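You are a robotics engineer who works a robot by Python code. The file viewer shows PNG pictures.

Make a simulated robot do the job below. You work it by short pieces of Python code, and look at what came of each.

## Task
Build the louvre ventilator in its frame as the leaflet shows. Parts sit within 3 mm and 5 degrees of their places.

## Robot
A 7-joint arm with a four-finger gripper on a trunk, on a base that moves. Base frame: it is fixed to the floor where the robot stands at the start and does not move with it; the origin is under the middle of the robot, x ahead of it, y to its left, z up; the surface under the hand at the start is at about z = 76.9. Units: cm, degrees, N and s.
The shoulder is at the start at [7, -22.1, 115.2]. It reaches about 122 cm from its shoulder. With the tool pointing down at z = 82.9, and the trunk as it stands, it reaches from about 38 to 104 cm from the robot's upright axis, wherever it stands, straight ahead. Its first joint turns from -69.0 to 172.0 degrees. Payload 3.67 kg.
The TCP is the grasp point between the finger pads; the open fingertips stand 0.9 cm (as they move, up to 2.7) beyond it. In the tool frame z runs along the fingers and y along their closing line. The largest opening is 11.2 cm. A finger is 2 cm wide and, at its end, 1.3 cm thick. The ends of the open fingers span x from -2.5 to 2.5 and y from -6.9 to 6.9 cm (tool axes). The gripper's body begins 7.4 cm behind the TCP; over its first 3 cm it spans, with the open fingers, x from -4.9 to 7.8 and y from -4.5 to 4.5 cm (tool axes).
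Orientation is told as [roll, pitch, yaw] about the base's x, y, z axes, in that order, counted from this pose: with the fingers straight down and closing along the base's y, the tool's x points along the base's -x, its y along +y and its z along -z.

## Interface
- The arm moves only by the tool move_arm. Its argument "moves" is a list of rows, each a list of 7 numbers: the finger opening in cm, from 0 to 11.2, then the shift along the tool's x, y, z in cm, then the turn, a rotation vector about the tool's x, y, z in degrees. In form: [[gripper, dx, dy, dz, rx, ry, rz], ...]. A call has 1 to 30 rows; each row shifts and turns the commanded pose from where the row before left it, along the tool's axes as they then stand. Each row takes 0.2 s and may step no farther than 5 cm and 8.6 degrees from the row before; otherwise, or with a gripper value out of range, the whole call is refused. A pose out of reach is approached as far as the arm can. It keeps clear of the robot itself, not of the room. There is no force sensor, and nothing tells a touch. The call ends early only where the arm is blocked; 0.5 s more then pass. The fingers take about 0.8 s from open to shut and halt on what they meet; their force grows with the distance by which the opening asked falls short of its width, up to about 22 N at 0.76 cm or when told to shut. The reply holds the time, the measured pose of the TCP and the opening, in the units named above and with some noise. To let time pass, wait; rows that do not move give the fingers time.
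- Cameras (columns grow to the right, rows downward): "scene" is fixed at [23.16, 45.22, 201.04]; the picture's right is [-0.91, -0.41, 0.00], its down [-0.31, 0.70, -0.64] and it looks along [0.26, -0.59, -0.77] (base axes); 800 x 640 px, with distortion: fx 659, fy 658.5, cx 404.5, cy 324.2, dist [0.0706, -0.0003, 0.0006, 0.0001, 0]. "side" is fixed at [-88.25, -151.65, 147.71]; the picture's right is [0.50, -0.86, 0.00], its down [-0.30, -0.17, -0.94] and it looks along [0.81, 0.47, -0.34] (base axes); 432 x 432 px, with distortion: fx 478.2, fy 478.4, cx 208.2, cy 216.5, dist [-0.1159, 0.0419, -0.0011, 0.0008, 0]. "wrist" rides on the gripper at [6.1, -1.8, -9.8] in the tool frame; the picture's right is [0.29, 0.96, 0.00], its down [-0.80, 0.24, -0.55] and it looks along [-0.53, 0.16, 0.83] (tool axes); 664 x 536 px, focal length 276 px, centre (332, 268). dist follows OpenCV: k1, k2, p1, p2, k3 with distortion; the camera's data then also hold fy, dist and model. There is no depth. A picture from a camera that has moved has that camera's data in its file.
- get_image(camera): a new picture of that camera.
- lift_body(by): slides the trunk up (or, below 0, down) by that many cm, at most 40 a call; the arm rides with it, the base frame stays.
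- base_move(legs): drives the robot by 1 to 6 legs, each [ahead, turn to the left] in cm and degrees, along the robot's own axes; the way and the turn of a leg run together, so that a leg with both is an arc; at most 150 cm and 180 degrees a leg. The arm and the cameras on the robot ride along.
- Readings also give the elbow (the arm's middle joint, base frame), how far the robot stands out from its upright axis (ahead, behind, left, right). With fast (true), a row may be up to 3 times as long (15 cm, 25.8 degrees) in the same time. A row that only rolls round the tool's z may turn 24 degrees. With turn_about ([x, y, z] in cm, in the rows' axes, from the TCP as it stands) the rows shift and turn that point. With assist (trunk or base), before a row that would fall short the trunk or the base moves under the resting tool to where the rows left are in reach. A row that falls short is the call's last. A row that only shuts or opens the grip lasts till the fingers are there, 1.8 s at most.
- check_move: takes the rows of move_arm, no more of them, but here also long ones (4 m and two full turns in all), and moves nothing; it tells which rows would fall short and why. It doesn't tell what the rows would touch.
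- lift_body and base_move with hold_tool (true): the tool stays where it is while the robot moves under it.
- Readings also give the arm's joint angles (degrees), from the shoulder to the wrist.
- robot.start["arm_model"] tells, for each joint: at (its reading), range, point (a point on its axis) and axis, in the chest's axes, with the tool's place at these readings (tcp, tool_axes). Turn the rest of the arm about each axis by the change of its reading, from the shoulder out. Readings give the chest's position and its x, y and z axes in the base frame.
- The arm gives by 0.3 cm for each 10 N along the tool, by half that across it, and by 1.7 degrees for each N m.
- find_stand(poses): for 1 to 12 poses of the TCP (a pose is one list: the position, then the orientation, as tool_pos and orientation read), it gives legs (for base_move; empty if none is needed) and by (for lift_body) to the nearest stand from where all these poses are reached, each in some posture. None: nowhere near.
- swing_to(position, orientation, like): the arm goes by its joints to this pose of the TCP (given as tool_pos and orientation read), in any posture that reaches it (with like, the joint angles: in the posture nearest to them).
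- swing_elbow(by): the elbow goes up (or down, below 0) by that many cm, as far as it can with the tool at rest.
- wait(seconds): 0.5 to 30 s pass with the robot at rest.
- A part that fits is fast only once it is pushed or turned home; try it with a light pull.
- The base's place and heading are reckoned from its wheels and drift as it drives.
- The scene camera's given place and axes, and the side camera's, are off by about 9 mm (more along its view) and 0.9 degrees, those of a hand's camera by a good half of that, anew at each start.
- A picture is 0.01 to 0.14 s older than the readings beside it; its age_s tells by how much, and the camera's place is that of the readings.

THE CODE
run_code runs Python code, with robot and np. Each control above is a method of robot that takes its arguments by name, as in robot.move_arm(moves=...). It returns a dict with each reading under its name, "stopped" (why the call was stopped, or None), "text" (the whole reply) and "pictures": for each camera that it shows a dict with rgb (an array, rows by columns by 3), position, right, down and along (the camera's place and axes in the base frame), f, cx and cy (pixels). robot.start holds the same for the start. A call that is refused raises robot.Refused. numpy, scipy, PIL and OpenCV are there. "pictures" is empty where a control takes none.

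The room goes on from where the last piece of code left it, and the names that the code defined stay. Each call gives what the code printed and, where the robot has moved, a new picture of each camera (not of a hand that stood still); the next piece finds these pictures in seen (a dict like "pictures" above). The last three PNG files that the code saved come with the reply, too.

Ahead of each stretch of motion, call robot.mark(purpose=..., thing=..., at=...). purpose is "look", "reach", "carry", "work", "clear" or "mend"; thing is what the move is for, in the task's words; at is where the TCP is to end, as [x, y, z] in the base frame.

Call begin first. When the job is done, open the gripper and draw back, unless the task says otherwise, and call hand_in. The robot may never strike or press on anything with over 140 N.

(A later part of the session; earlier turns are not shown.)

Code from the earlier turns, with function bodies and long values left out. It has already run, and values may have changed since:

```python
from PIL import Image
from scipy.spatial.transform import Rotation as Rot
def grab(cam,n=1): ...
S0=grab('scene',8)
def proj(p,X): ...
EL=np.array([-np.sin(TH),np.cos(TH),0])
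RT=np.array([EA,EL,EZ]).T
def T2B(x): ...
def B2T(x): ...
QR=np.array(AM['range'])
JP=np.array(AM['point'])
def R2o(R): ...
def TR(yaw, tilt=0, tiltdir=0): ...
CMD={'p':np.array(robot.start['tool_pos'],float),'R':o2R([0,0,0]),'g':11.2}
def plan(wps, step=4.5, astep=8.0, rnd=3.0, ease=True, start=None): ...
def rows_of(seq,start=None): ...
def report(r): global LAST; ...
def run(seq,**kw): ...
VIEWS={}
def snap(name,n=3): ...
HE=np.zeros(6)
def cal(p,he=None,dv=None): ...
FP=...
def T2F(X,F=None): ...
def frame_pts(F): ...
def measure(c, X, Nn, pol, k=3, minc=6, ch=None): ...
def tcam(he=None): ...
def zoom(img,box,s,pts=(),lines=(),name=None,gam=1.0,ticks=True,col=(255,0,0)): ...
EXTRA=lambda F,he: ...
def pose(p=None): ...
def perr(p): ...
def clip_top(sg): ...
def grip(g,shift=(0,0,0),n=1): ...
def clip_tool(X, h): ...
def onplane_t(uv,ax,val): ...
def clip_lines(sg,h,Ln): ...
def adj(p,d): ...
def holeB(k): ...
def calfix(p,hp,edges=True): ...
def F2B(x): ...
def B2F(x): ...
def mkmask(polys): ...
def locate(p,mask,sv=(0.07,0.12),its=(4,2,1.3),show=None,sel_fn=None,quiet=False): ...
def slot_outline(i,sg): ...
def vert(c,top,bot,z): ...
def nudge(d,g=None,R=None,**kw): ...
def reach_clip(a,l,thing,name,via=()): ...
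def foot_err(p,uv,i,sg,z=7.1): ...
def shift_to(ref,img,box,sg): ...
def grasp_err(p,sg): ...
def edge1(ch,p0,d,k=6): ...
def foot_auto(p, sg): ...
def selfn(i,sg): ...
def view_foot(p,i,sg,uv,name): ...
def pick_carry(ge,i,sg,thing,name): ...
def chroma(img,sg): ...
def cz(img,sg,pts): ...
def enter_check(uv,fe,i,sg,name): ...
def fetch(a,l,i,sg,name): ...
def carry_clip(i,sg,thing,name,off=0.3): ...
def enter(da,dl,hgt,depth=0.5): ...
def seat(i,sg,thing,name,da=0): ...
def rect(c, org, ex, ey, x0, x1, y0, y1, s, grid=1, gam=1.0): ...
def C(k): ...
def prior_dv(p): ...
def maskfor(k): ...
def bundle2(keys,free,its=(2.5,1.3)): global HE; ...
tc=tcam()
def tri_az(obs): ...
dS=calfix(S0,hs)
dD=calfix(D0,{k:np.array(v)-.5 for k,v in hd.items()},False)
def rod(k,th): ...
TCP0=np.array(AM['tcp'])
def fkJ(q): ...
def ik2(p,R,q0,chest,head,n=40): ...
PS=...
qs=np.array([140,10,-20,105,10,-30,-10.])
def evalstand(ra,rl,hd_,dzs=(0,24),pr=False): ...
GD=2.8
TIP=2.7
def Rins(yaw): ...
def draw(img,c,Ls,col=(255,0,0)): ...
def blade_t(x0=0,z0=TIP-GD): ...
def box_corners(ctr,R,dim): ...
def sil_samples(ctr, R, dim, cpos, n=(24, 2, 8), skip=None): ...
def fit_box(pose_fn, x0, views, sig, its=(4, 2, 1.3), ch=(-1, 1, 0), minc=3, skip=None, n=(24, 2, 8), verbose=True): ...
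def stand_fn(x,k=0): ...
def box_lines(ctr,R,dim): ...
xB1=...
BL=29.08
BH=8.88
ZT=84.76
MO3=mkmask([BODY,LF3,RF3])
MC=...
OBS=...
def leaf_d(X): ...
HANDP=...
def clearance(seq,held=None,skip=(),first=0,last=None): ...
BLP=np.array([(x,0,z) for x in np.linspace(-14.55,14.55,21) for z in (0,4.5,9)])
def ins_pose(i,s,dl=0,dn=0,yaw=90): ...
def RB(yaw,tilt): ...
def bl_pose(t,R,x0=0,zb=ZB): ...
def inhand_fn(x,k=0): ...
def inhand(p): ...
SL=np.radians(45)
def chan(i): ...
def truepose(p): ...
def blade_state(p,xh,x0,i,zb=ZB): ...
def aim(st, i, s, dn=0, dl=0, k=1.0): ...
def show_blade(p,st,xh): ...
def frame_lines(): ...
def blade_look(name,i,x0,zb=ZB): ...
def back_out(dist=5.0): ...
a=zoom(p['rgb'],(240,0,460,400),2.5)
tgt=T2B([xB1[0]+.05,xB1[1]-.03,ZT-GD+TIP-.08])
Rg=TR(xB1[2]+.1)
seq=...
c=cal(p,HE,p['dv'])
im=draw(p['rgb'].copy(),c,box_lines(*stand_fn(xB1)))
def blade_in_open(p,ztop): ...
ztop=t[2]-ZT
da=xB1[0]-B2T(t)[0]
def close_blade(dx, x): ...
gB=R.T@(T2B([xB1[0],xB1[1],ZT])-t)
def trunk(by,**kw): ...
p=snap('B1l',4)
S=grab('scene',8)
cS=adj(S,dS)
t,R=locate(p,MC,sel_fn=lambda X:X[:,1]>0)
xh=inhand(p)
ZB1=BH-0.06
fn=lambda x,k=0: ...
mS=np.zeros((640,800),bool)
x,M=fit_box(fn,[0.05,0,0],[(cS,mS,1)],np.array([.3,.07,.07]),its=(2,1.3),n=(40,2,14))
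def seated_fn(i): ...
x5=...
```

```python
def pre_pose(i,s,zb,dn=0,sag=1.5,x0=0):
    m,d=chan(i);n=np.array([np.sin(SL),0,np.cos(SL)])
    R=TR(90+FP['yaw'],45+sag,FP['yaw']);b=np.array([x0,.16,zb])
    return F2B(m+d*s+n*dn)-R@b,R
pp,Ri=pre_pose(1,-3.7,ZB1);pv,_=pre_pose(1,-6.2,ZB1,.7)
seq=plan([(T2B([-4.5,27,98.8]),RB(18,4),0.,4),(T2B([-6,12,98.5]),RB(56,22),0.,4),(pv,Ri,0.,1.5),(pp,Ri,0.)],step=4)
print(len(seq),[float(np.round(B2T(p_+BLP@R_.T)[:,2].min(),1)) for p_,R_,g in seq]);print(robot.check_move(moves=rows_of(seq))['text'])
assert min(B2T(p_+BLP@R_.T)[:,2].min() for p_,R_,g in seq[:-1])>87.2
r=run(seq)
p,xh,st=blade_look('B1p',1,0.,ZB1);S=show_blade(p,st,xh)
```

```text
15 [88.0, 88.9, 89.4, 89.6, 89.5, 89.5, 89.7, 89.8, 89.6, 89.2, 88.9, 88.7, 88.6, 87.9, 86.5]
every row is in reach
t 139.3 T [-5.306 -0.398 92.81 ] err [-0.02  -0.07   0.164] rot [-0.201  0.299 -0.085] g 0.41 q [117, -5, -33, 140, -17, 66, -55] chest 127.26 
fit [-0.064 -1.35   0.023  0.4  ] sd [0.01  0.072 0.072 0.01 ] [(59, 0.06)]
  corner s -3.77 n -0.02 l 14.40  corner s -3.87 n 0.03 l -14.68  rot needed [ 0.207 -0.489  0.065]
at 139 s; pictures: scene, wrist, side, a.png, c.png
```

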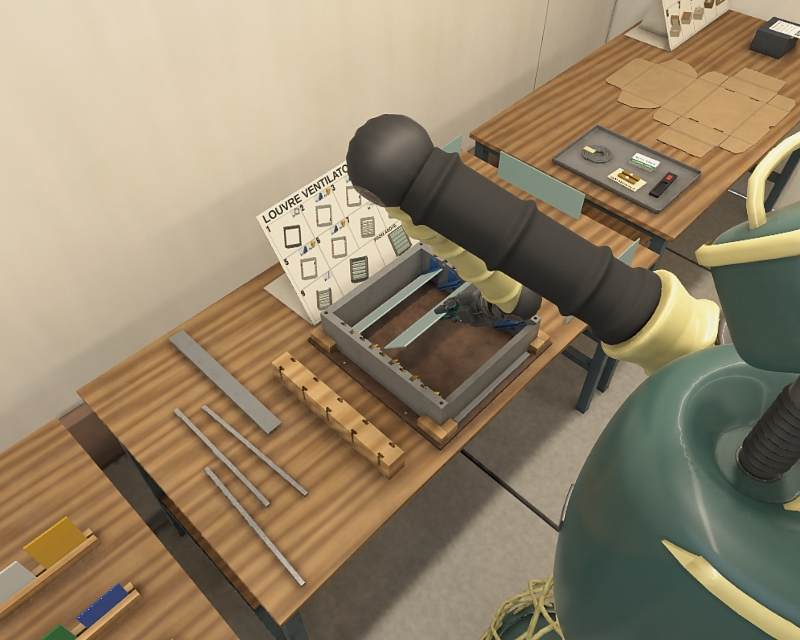

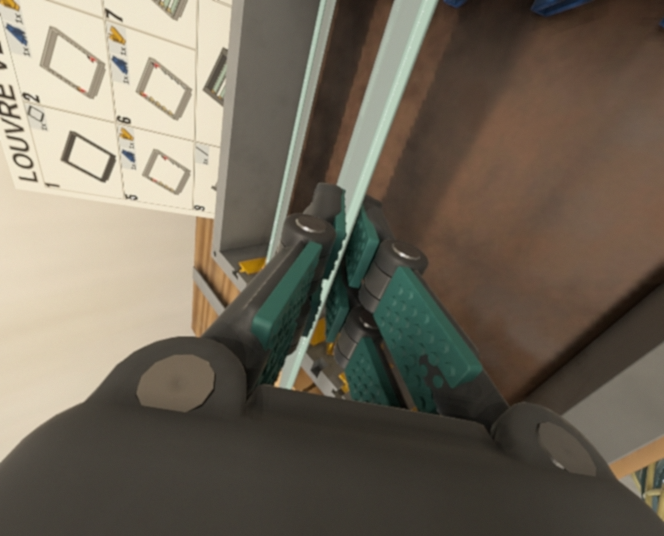

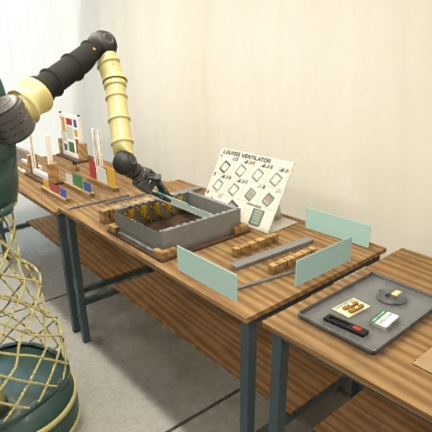

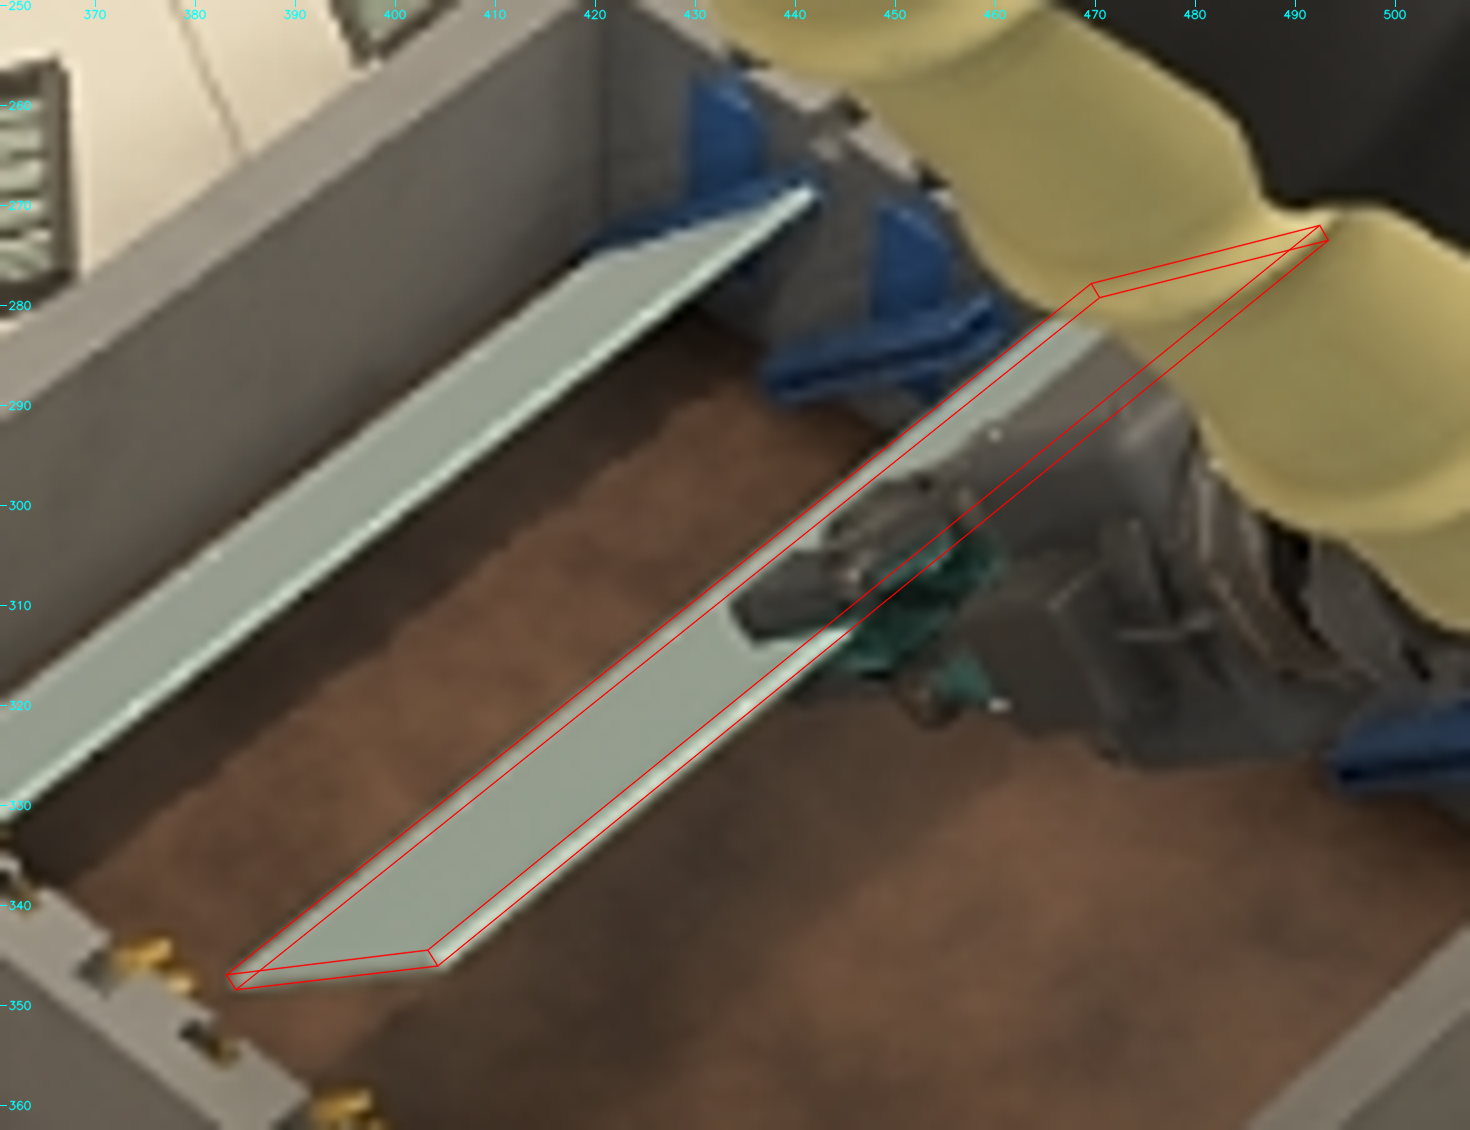

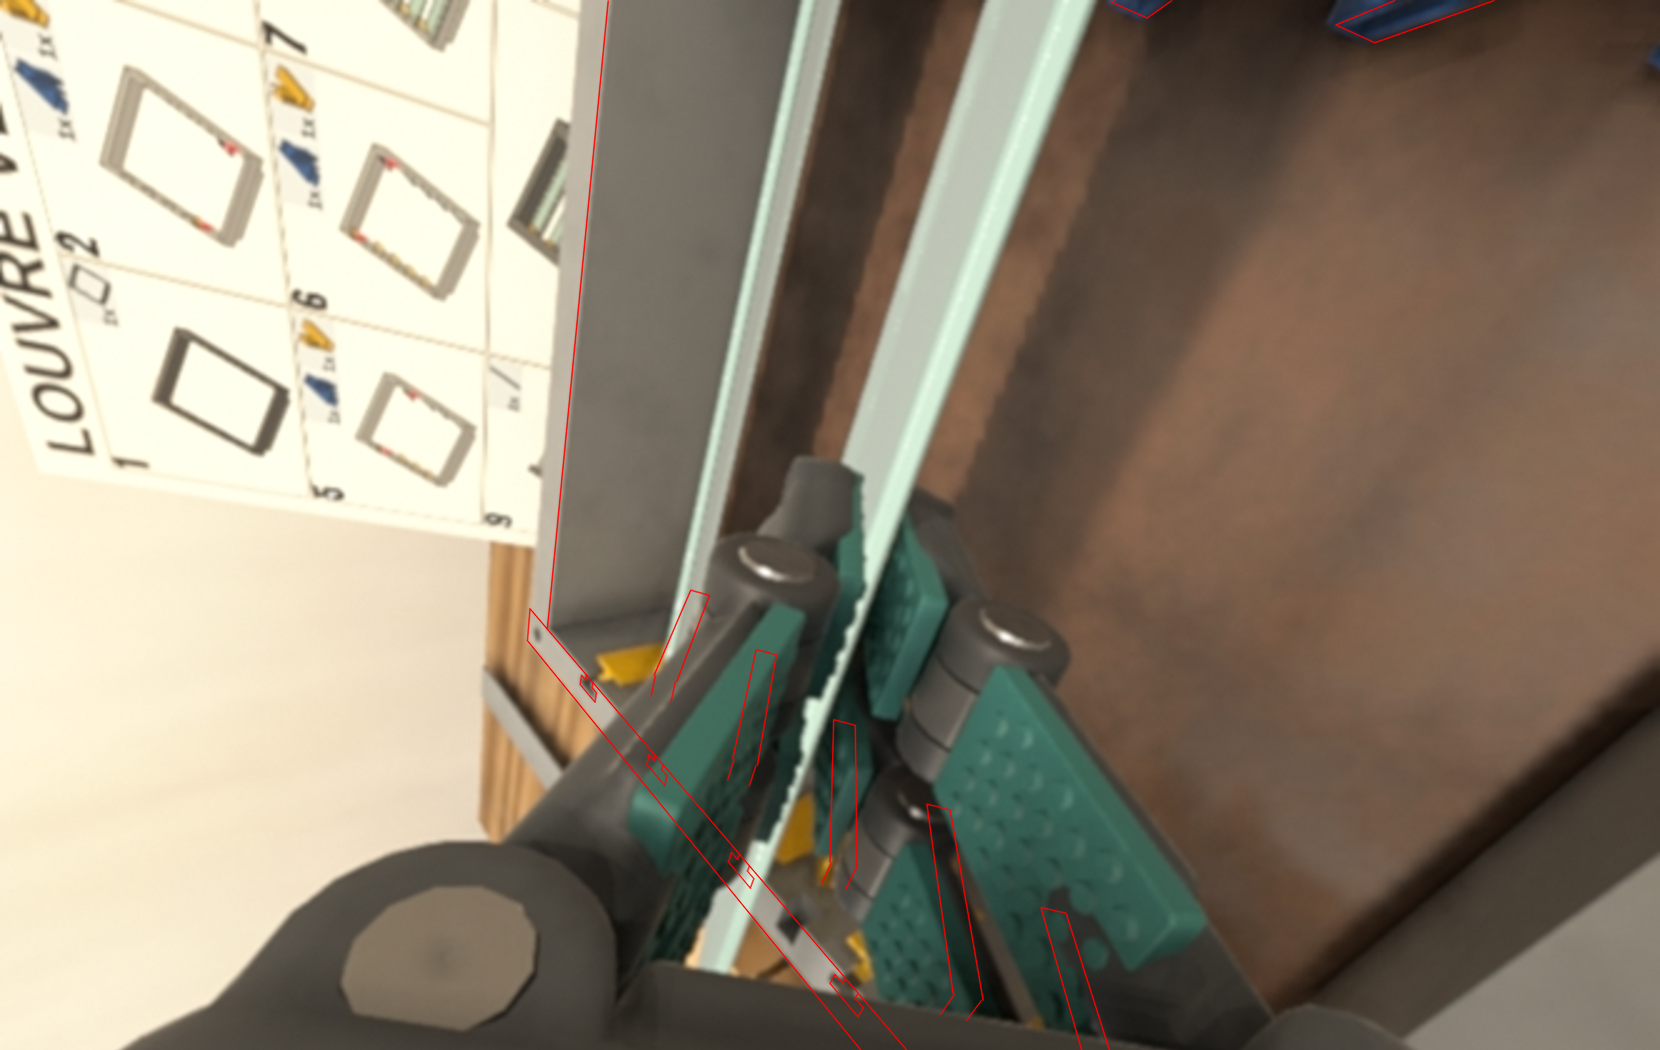

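```python
def insert(st,i,name,x0,zb,dn=0,dl=0,send=9.0):
    run([aim(st,i,s,dn,dl,k)+(0.,) for s,k in ((-3.0,.7),(-1.9,1),(-.9,1),(-.2,1),(.4,1),(1.1,1),(1.9,1))])
    p,xh,st2=blade_look(name+'r',i,x0,zb)
    t,R,b=st2[:3];m,d=chan(i);s=(B2F(t+R@b)-m)@d
    assert s>1.5 and abs(xh[2])<.5,'not running freely'
    run([aim(st,i,s,dn,dl)+(0.,) for s in np.array((.13,.36,.6,.8,.93,1))*(send-1.9)+1.9])
    return blade_look(name+'s',i,x0,zb)
p,xh,st2=insert(st,1,'B1',0.,ZB1,dl=-0.02)
```

```text
t 141.2 T [-1.334 -0.254 88.77 ] err [-0.035 -0.033  0.226] rot [-0.107 -0.012  0.05 ] g 0.41 q [113, -4, -31, 133, -15, 65, -55] chest 127.33 
fit [-0.064 -1.335  0.022  0.4  ] sd [0.01  0.072 0.07  0.01 ] [(59, 0.06)]
  corner s 1.77 n 0.09 l 14.57  corner s 1.82 n 0.05 l -14.51  rot needed [-0.124  0.347 -0.014]
t 142.7 T [ 3.415 -0.252 84.   ] err [-0.307 -0.056  0.477] rot [-0.307 -0.013 -0.15 ] g 0.41 q [109, -2, -30, 124, -13, 61, -55] chest 127.24 
fit [-0.057 -1.376  0.007  0.4  ] sd [0.01  0.072 0.068 0.01 ] [(59, 0.04)]
  corner s 8.69 n 0.11 l 14.52  corner s 8.63 n 0.07 l -14.56  rot needed [0.028 0.325 0.135]
at 143 s; pictures: scene, wrist, side
```

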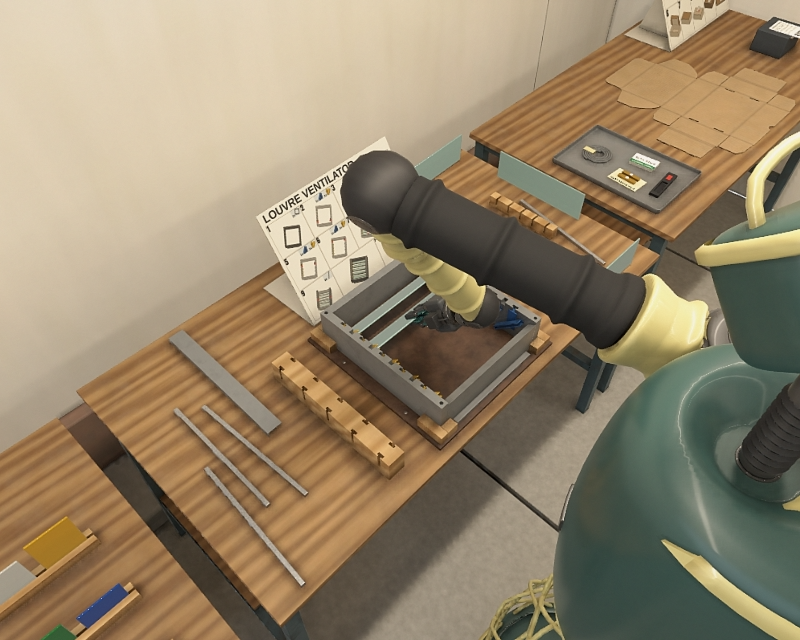

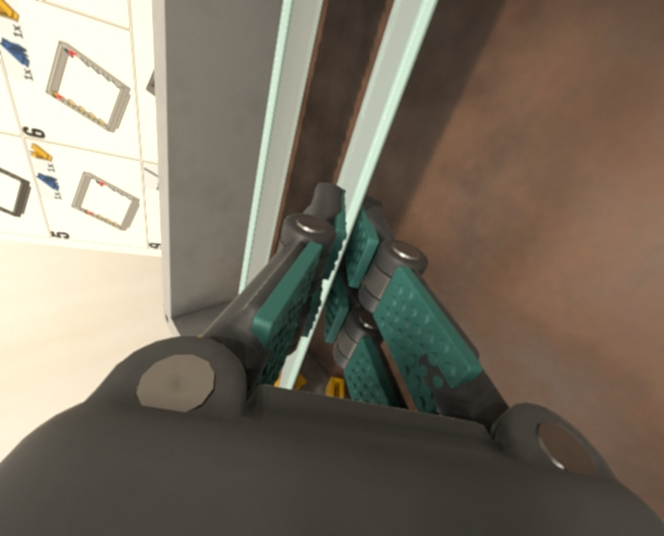

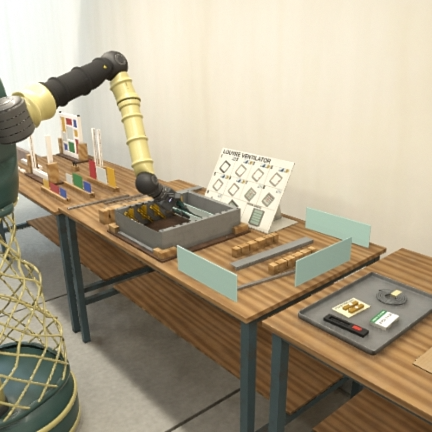

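```python
import inspect
print(PS)
print(HANDP.min(0),HANDP.max(0),len(HANDP),BLP.min(0),BLP.max(0))
```

```text
{'B3': ([42.8, -45.7, 85], array([[-0.344, -0.939,  0.   ],
       [-0.939,  0.344,  0.   ],
       [ 0.   ,  0.   , -1.   ]])), 'B3up': ([40, -45.7, 97], array([[-0.344, -0.939,  0.   ],
       [-0.939,  0.344,  0.   ],
       [ 0.   ,  0.   , -1.   ]])), 'B4': ([15, -62, 85], array([[-0.939,  0.344,  0.   ],
       [ 0.344,  0.939,  0.   ],
       [ 0.   ,  0.   , -1.   ]])), 'B5': ([-19.5, -42.5, 85], array([[-0.344, -0.939,  0.   ],
       [-0.939,  0.344,  0.   ],
       [ 0.   ,  0.   , -1.   ]])), 'B1': ([-4, 36.7, 85], array([[-0.939,  0.344,  0.   ],
       [ 0.344,  0.939,  0.   ],
       [ 0.   ,  0.   , -1.   ]])), 'B2': ([16, 23.5, 85], array([[-0.939,  0.344,  0.   ],
       [ 0.344,  0.939,  0.   ],
       [ 0.   ,  0.   , -1.   ]])), 'barL': ([-7, 57.5, 79], array([[-0.939,  0.344,  0.   ],
       [ 0.344,  0.939,  0.   ],
       [ 0.   ,  0.   , -1.   ]])), 'capL': ([25, 41, 80], array([[-0.939,  0.344,  0.   ],
       [ 0.344,  0.939,  0.   ],
       [ 0.   ,  0.   , -1.   ]])), 'barR': ([0, -53, 79], array([[-0.939,  0.344,  0.   ],
       [ 0.344,  0.939,  0.   ],
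       [ 0.   ,  0.   , -1.   ]])), 'bar1': ([-9, 0, 88], array([[-0.344, -0.939,  0.   ],
       [-0.939,  0.344,  0.   ],
       [ 0.   ,  0.   , -1.   ]])), 'pre1': ([-24, 0, 92.5], array([[-0.344, -0.664,  0.664],
       [-0.939,  0.243, -0.243],
       [-0.   , -0.707, -0.707]])), 'pre2': ([-18, 0, 92.5], array([[-0.344, -0.664,  0.664],
       [-0.939,  0.243, -0.243],
       [-0.   , -0.707, -0.707]])), 'pre3': ([-12, 0, 92.5], array([[-0.344, -0.664,  0.664],
       [-0.939,  0.243, -0.243],
       [-0.   , -0.707, -0.707]])), 'in5': ([9, 0, 84], array([[-0.344, -0.664,  0.664],
       [-0.939,  0.243, -0.243],
       [-0.   , -0.707, -0.707]]))}
[ -4.9  -4.5 -15. ] [7.8 4.5 2.7] 26 [-14.55   0.     0.  ] [14.55  0.    9.  ]
at 143 s; pictures: none, as the robot has not moved
```

```python
print(robot.start['text'][:900])
print(QR, qs, JP, TCP0)
S=grab('scene',4);D=grab('side',4)
Image.fromarray(S['rgb']).resize((1600,1280),Image.BICUBIC).save('a.png');Image.fromarray(D['rgb']).resize((1296,1296),Image.BICUBIC).save('b.png')
```

```text
t: 0.0
tool_pos: [42.67, -59.71, 108.08]
orientation: [0.1, 0.0, 0.0]
gripper_width: 11.21
joint angles: [169.5, 11.8, -45.0, 123.4, -1.2, -40.8, -45.3]
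elbow: [18.63, -35.36, 164.17]
trunk travel left (down, up): [-60.0, 24.0]
robot x, y, heading: [0.16, -0.06, 0.1]
stands out: [49.7, 28.0, 30.0, 67.6]
chest position: [-0.03, -0.08, 115.22]
chest axes: [[1.0, 0.0, -0.0001], [0.0, 1.0, 0.0005], [0.0001, -0.0005, 1.0]]
[[ -66.  170.]
 [ -23.  147.]
 [-147.  147.]
 [   2.  144.]
 [-164.  164.]
 [-115.  115.]
 [-172.  172.]] [140.  10. -20. 105.  10. -30. -10.] [[  6.99 -13.56   0.02]
 [  6.99 -22.09   0.02]
 [  9.78 -25.29  15.03]
 [ 18.72 -35.27  49.07]
 [ 27.67 -44.44  39.84]
 [ 42.67 -59.62  15.15]
 [ 42.67 -59.63   9.65]] [ 42.67 -59.64  -7.  ]
at 143 s; pictures: a.png, b.png
```

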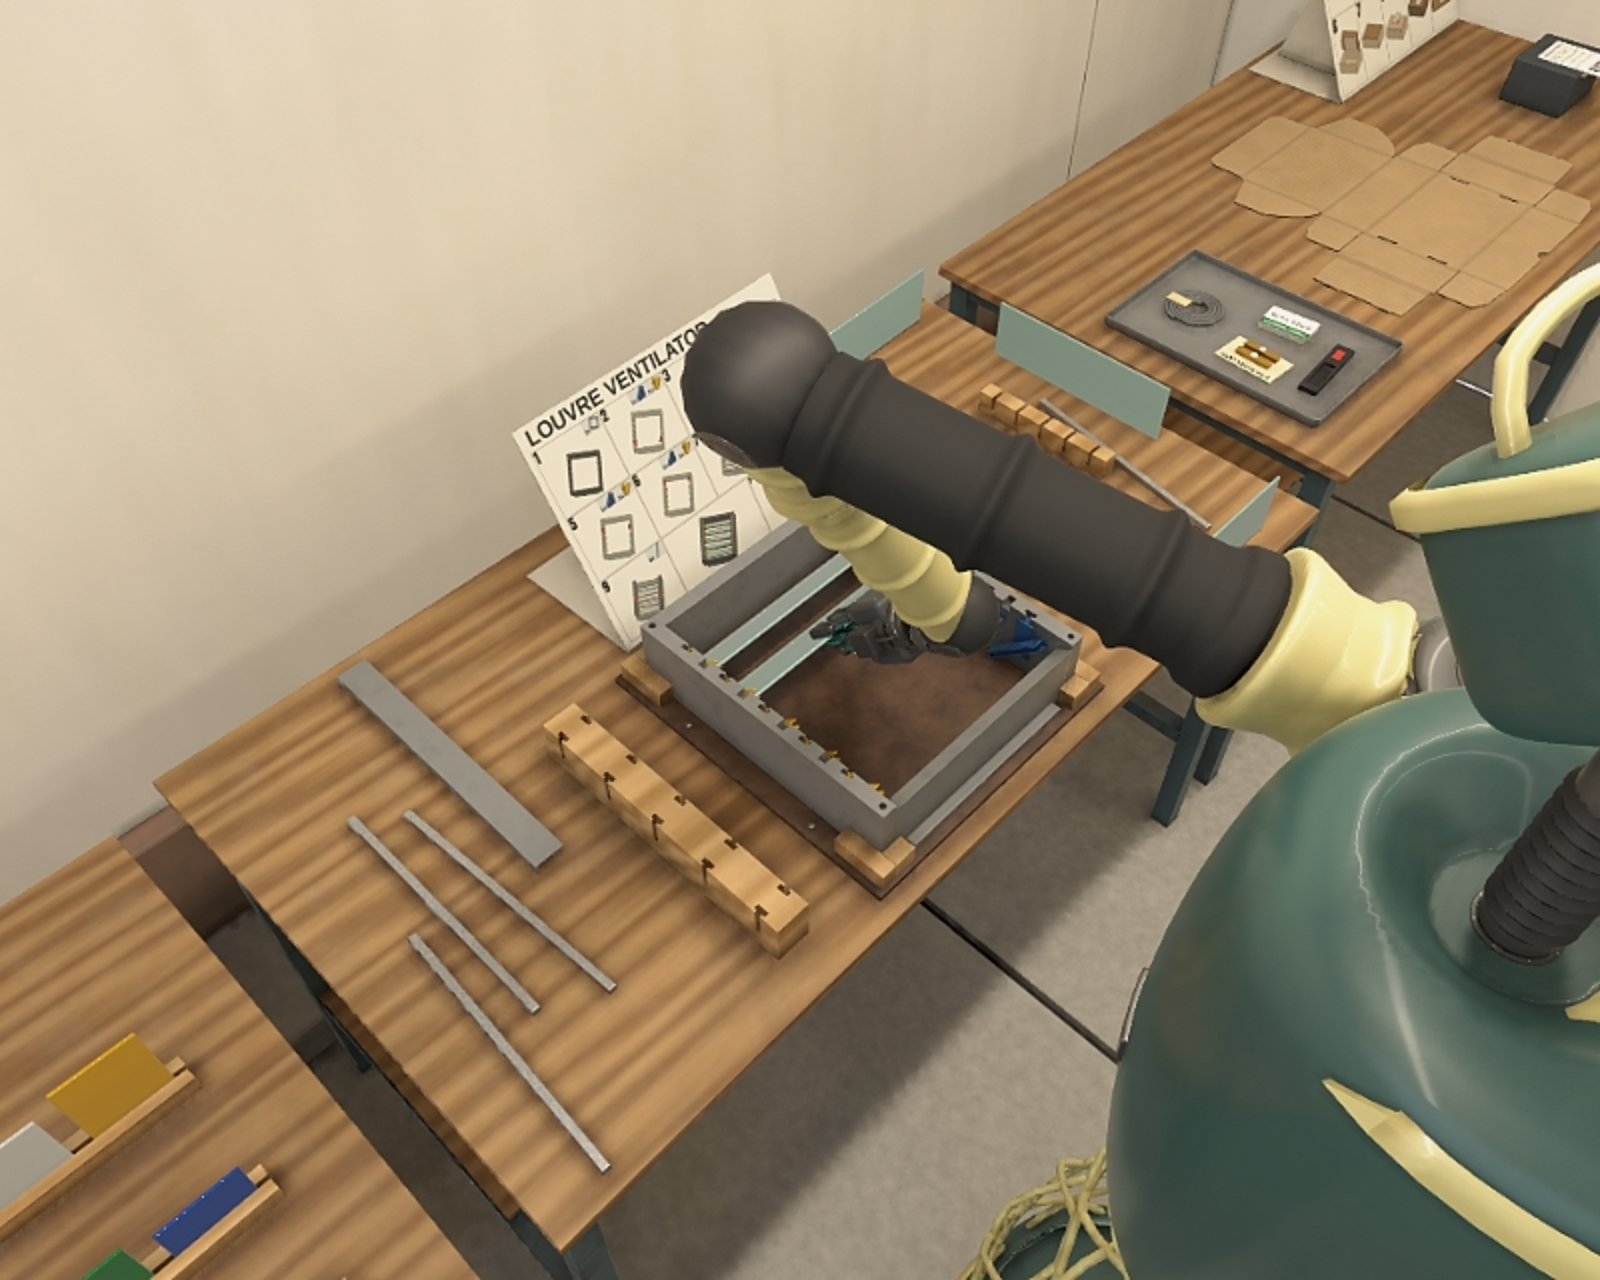

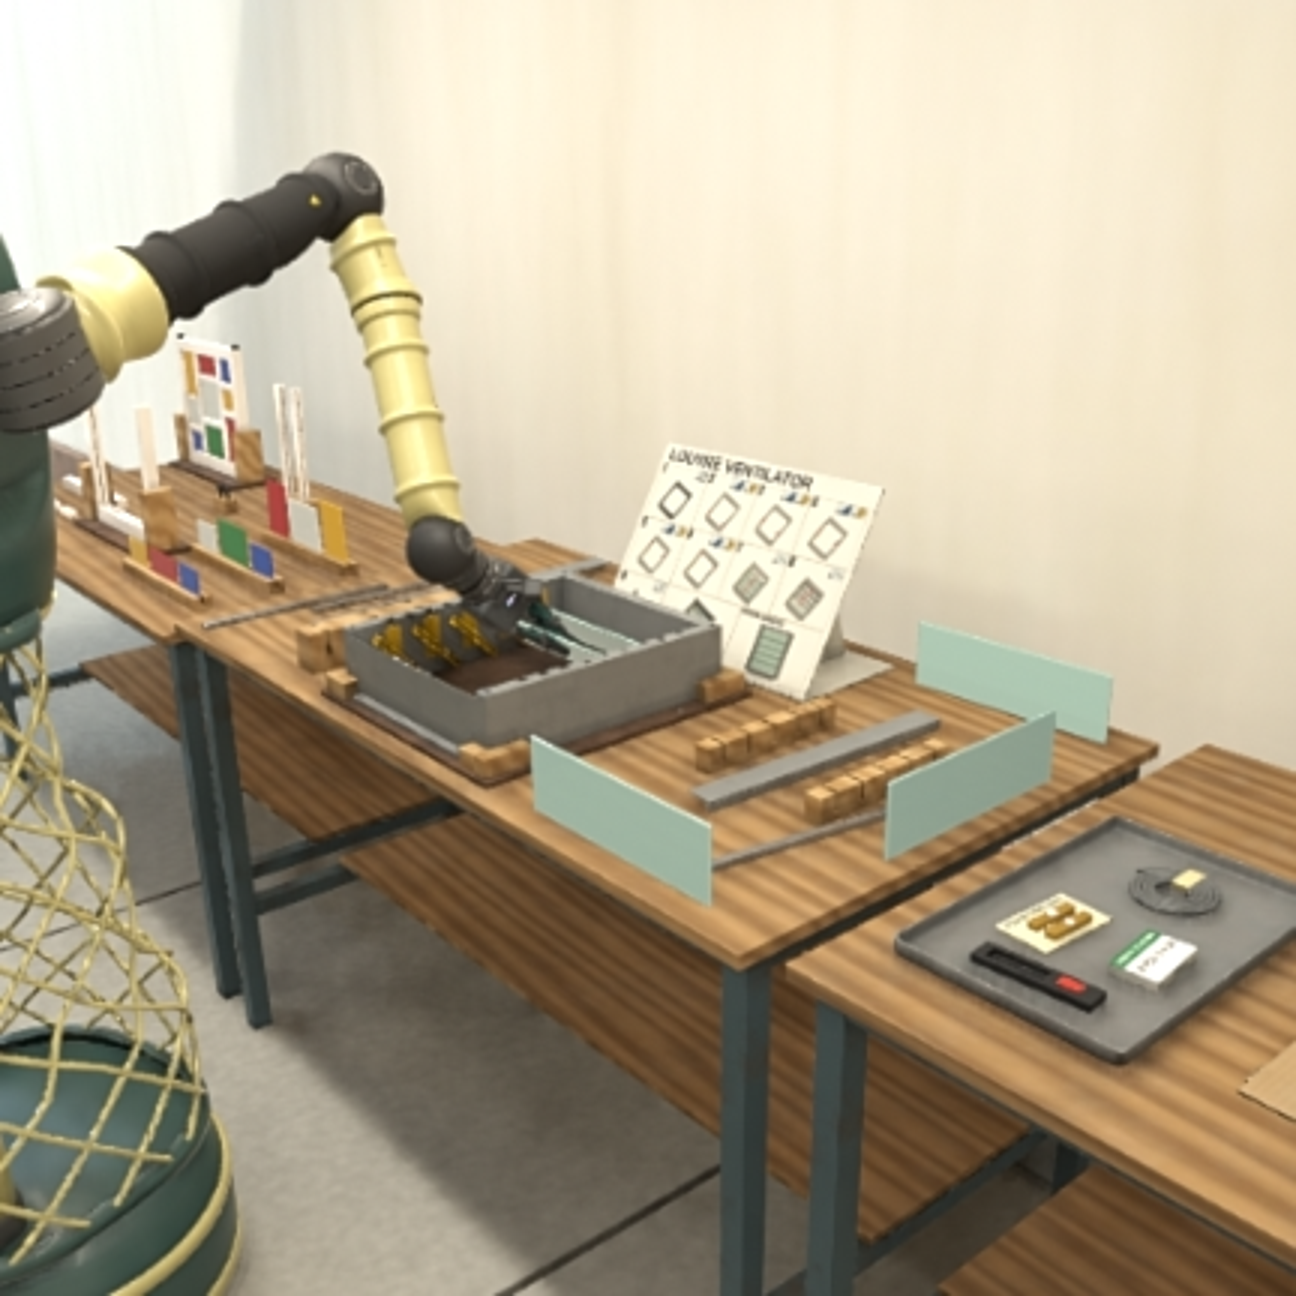

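```python
PS2={'B3':([42.8,-45.7,85],TR(90)),'B3up':([38,-45.7,95],TR(90)),'B4':([15,-62,85],TR(0)),'B5':([-19.5,-42.5,85],TR(90)),
'barL1':([10,53.2,78.5],TR(0)),'barL2':([6,47.5,78.5],TR(0)),'barL3':([-7,57.5,78.5],TR(0)),'capL':([25.6,41.3,79],TR(0)),'barR':([0,-53,79],TR(0)),'capR':([12,-41,79],TR(0)),
'bar1':([-9,0,88],TR(90)),'pre1':([-24,0,92.5],RB(90,45)),'pre2':([-18,0,92.5],RB(90,45)),'pre3':([-12,0,92.5],RB(90,45)),'in1':([-17,0,85.5],RB(90,45))}
def wristd(sh,dzs=(-8,0,12,24)):
    out={}
    for k,(p,R) in PS2.items():
        w=np.array(p)-(R[:,2]@RT)*22.15
        out[k]=[round(float(np.linalg.norm(w-[sh[0],sh[1],115.2+dz])),1) for dz in dzs]
    return out
for sh in [(-45,-25),(-42,-28),(-40,-30),(-50,-36),(-44,-20)]:
    o=wristd(sh);print(sh,{k:(min(v) if not k.startswith(('pre','in')) else max(v)) for k,v in o.items()})
def ev(ra,rl,hd_,dzs=(-6,12,24)):
    out={}
    for k,(p,R) in PS2.items():
        o=[]
        for dz in dzs:
            q0=qs.copy()
            if abs(R2o(R)[2]+20)>45: q0[6]=-90
            q,e,m=ik2(T2B(p),R,q0,T2B([ra,rl,115.2+dz]),hd_-20.1,30);o.append(round(m if e<.3 else -e))
        out[k]=o
    return out
import time;t0=time.time()
for ra,rl,h in [(-64,-18,50),(-65,-22,60),(-60,-12,30),(-67,-28,70),(-72,-27,50)]:
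    c,s=np.cos(np.radians(h)),np.sin(np.radians(h));print((ra,rl,h),'sh',round(ra+7*c+22.1*s,1),round(rl+7*s-22.1*c,1),ev(ra,rl,h))
print(time.time()-t0)
```

```text
(-45, -25) {'B3': 90.2, 'B3up': 85.6, 'B4': 70.5, 'B5': 30.9, 'barL1': 95.8, 'barL2': 88.9, 'barL3': 91.1, 'capL': 97.0, 'barR': 53.3, 'capR': 59.5, 'bar1': 43.9, 'pre1': 40.2, 'pre2': 41.4, 'pre3': 43.5, 'in1': 47.2}
(-42, -28) {'B3': 86.6, 'B3up': 82.0, 'B4': 66.4, 'B5': 26.8, 'barL1': 96.6, 'barL2': 89.7, 'barL3': 92.6, 'capL': 97.0, 'barR': 49.3, 'capR': 55.9, 'bar1': 43.4, 'pre1': 41.9, 'pre2': 42.6, 'pre3': 44.2, 'in1': 48.1}
(-40, -30) {'B3': 84.3, 'B3up': 79.6, 'B4': 63.6, 'B5': 24.0, 'barL1': 97.3, 'barL2': 90.4, 'barL3': 93.7, 'capL': 97.1, 'barR': 46.5, 'capR': 53.5, 'bar1': 43.2, 'pre1': 43.2, 'pre2': 43.6, 'pre3': 44.9, 'in1': 49.0}
(-50, -36) {'B3': 93.3, 'B3up': 88.6, 'B4': 70.0, 'B5': 31.2, 'barL1': 107.7, 'barL2': 100.8, 'barL3': 103.1, 'capL': 108.3, 'barR': 53.2, 'capR': 62.5, 'bar1': 54.6, 'pre1': 48.6, 'pre2': 50.3, 'pre3': 52.5, 'in1': 55.2}
(-44, -20) {'B3': 90.5, 'B3up': 86.0, 'B4': 72.4, 'B5': 33.3, 'barL1': 91.2, 'barL2': 84.3, 'barL3': 86.1, 'capL': 92.9, 'barR': 55.3, 'capR': 60.1, 'bar1': 40.4, 'pre1': 37.2, 'pre2': 38.3, 'pre3': 40.4, 'in1': 44.4}
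(-64, -18, 50) sh -42.6 -26.8 {'B3': [31, 49, 50], 'B3up': [23, 32, 44], 'B4': [15, 17, 23], 'B5': [-17, -6, 6], 'barL1': [12, 13, -3], 'barL2': [12, 12, 12], 'barL3': [6, 5, 4], 'capL': [23, 18, -3], 'barR': [2, 5, 23], 'capR': [16, 30, 41], 'bar1': [6, 10, 18], 'pre1': [-16, -7, 4], 'pre2': [-15, -6, 5], 'pre3': [-12, -3, 7], 'in1': [-13, 1, 12]}
(-65, -22, 60) sh -42.4 -27.0 {'B3': [26, 39, 51], 'B3up': [20, 26, 35], 'B4': [16, 17, 21], 'B5': [-19, -6, 5], 'barL1': [20, 22, -3], 'barL2': [18, 19, 20], 'barL3': [11, 11, 13], 'capL': [32, 18, -4], 'barR': [0, -11, 17], 'capR': [12, 18, 36], 'bar1': [6, 10, 18], 'pre1': [-17, -7, 4], 'pre2': [-15, -6, 5], 'pre3': [-12, -3, 7], 'in1': [-13, 1, 12]}
(-60, -12, 30) sh -42.9 -27.6 {'B3': [42, 59, 50], 'B3up': [30, 43, 55], 'B4': [19, 30, 46], 'B5': [-17, -6, 5], 'barL1': [-1, -6, -6], 'barL2': [2, 0, -2], 'barL3': [-5, -9, -16], 'capL': [7, 0, -4], 'barR': [13, 24, 33], 'capR': [25, 32, 41], 'bar1': [7, 11, 19], 'pre1': [-15, -6, 5], 'pre2': [-13, -4, 6], 'pre3': [-10, -2, 8], 'in1': [-11, 2, 11]}
(-67, -28, 70) sh -43.8 -29.0 {'B3': [24, 34, 48], 'B3up': [19, 24, 31], 'B4': [17, 23, 28], 'B5': [-20, -6, 6], 'barL1': [27, -2, -5], 'barL2': [27, 29, 24], 'barL3': [19, 21, -1], 'capL': [24, -3, -6], 'barR': [2, -20, 30], 'capR': [11, 9, 19], 'bar1': [9, 13, 20], 'pre1': [-14, -5, 6], 'pre2': [-12, -3, 7], 'pre3': [-8, 0, 9], 'in1': [-10, 3, 14]}
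(-72, -27, 50) sh -50.6 -35.8 {'B3': [45, 40, 23], 'B3up': [31, 44, 54], 'B4': [19, 26, 38], 'B5': [-10, -1, 9], 'barL1': [-8, -10, -13], 'barL2': [-1, -4, -7], 'barL3': [-3, -6, -9], 'capL': [-8, -11, -14], 'barR': [12, 24, 37], 'capR': [25, 41, 50], 'bar1': [20, 25, 30], 'pre1': [-1, 5, 14], 'pre2': [2, 7, 15], 'pre3': [6, 11, 17], 'in1': [4, 12, 16]}
5.512249231338501
at 143 s; pictures: none, as the robot has not moved
```

```python
for k in ['B1']: OBS.pop(k)
end=T2B([-17,-12,91.5])
robot.mark(purpose='clear',thing='glass blade in its clips',at=list(end+[0,0,12]))
seq=plan([(back_out(7),CMD['R'],2.2,2),(T2B([-7,-2,92]),RB(80,30),2.6,3),(end,TR(50),3.6)],start=dict(CMD,g=2.2))
print(len(seq),robot.check_move(moves=rows_of(seq))['text'])
grip(2.2)
run(seq)
trunk(12)
p=snap('pre_drive',3);Image.fromarray(p['rgb']).resize((1328,1072),Image.BICUBIC).save('c.png')
t,R=locate(p,MO3,its=(5,3,1.5))
```

```text
11 every row is in reach
t 143.5 T [ 3.564 -0.048 83.8  ] err [-0.158  0.148  0.277] rot [-0.307 -0.013 -0.15 ] g 2.22 q [108, -2, -30, 124, -13, 61, -55] chest 127.22 
t 146.5 T [-17.148 -12.036  91.75 ] err [-0.148 -0.036  0.25 ] rot [0.052 0.218 0.1  ] g 3.56 q [146, 31, -35, 134, -43, -3, -32] chest 127.33 
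t 148.5 T [-17.284 -12.043 103.77 ] err [-0.284 -0.043  0.27 ] rot [0.128 0.153 0.1  ] g 3.56 q [146, 31, -35, 134, -40, -3, -35] chest 139.1 
locate n 317 med 0.24 dv [ 0.009  0.004 -0.176 -0.02  -0.098 -0.013] true-cmd [-0.166 -0.141  0.162] [0.01  0.249 0.049]
at 149 s; pictures: scene, wrist, side, c.png
```

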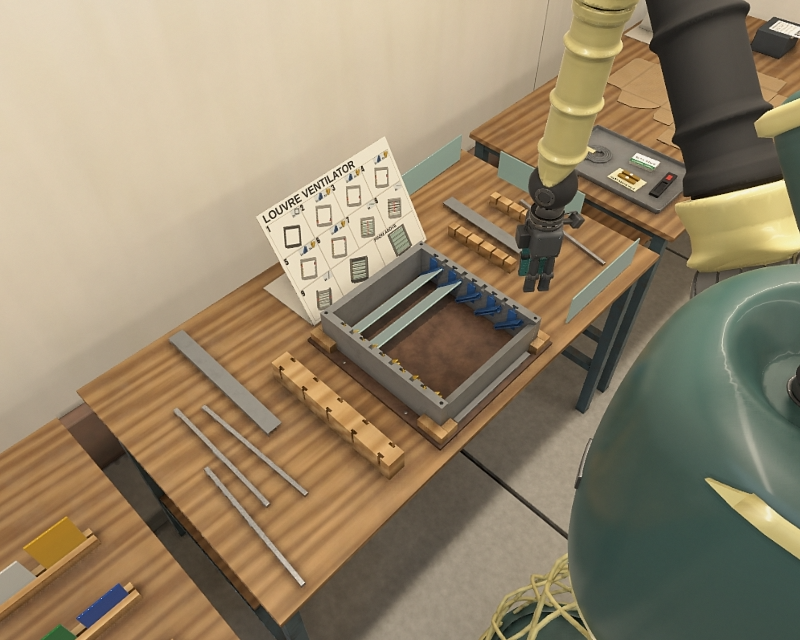

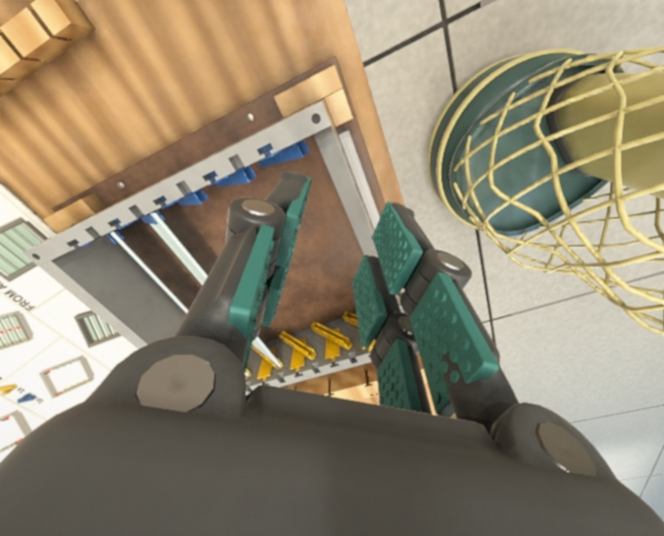

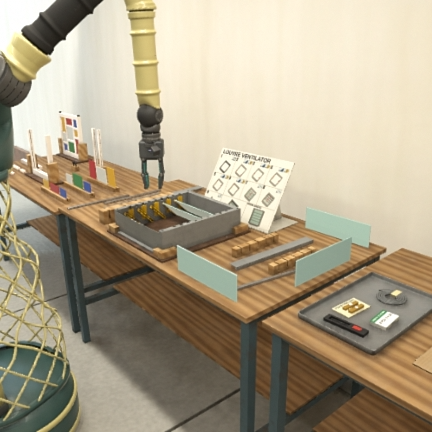

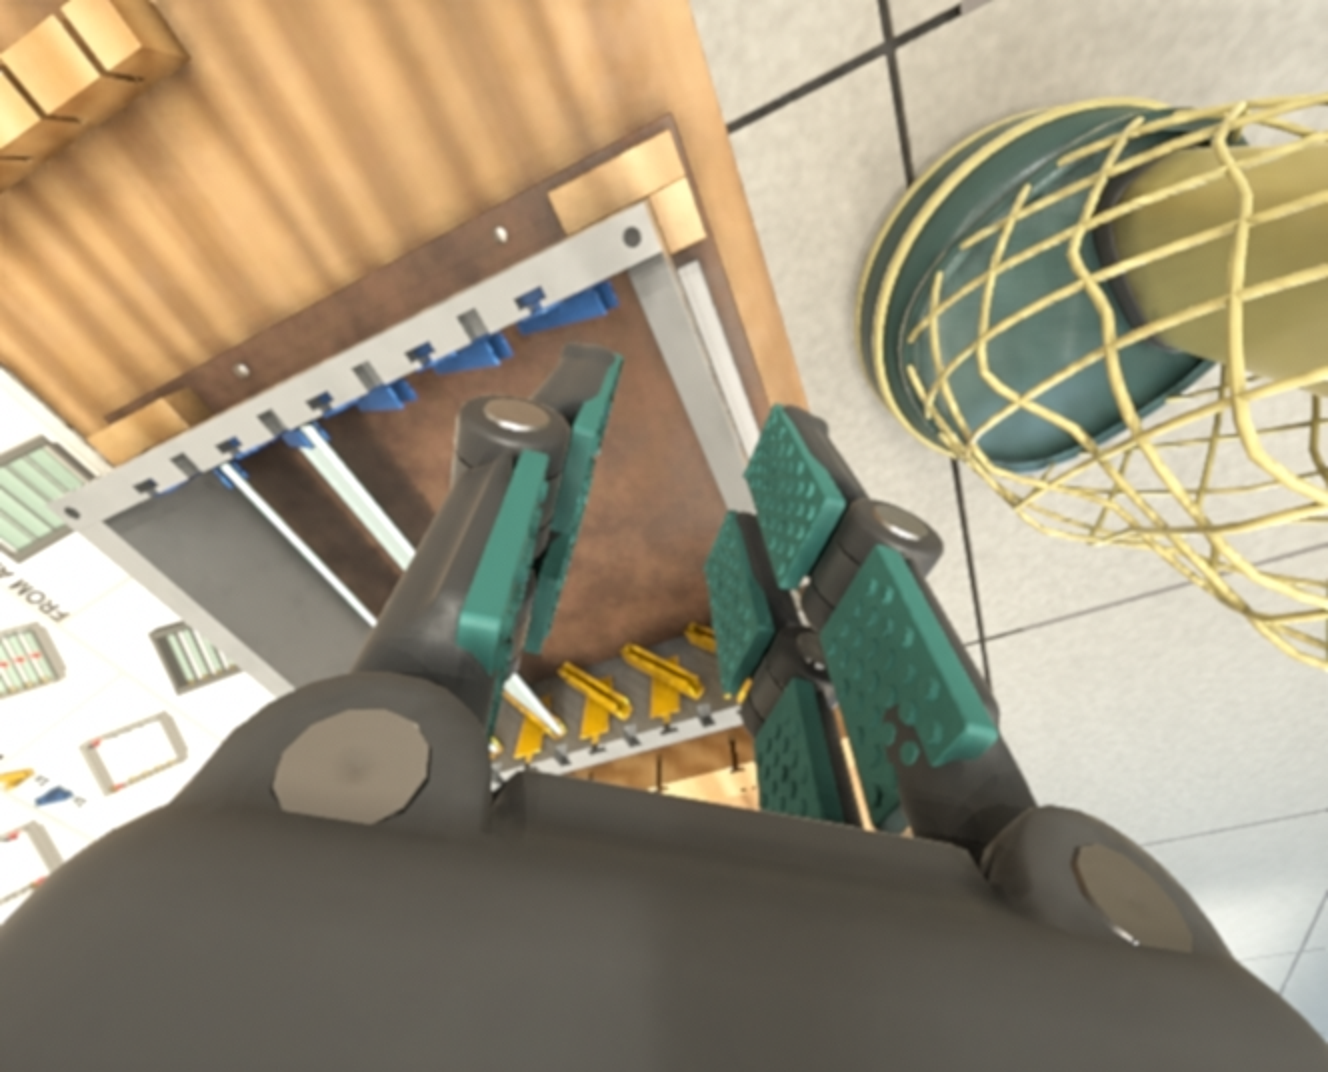

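```python
S2=grab('scene',12);D2=grab('side',12);cS=adj(S2,dS);cD=adj(D2,dD)
STB={}
for nm,x0 in (('B3',[42.8,-45.7,92.4]),('B4',[15,-61.9,0]),('B5',[-19.5,-42.5,90])):
    x,M=fit_box(stand_fn,x0+[ZT,BL,BH,.4],[(cS,None,1),(cD,None,1),(adj(S0,dS),None,.7)],np.array([1,1,3,.05,.05,.05,.01]),its=(5,3,2,1.3))
    STB[nm]=x
Ls=sum([box_lines(*stand_fn(x)) for x in STB.values()],[])
zoom(S2['rgb'],(380,110,660,340),5,(),[proj(cS,l) for l in Ls],name='a.png')
zoom(D2['rgb'],(160,190,390,310),6,(),[proj(cD,l) for l in Ls],name='b.png')
```

```text
fit [ 42.995 -46.063  92.42   84.714  29.051   8.877   0.398] sd [0.036 0.045 0.133 0.039 0.045 0.034 0.01 ] [(52, 0.09), (37, 0.94), (52, 0.1)]
fit [ 15.03  -61.89    0.44   84.972  29.085   8.869   0.403] sd [0.032 0.023 0.129 0.024 0.041 0.03  0.01 ] [(40, 0.1), (59, 0.3), (39, 0.1)]
fit [-19.447 -42.747  90.379  84.894  29.081   8.82    0.4  ] sd [0.017 0.049 0.069 0.037 0.045 0.038 0.009] [(64, 0.18), (64, 0.58), (64, 0.19)]
at 149 s; pictures: a.png, b.png
```

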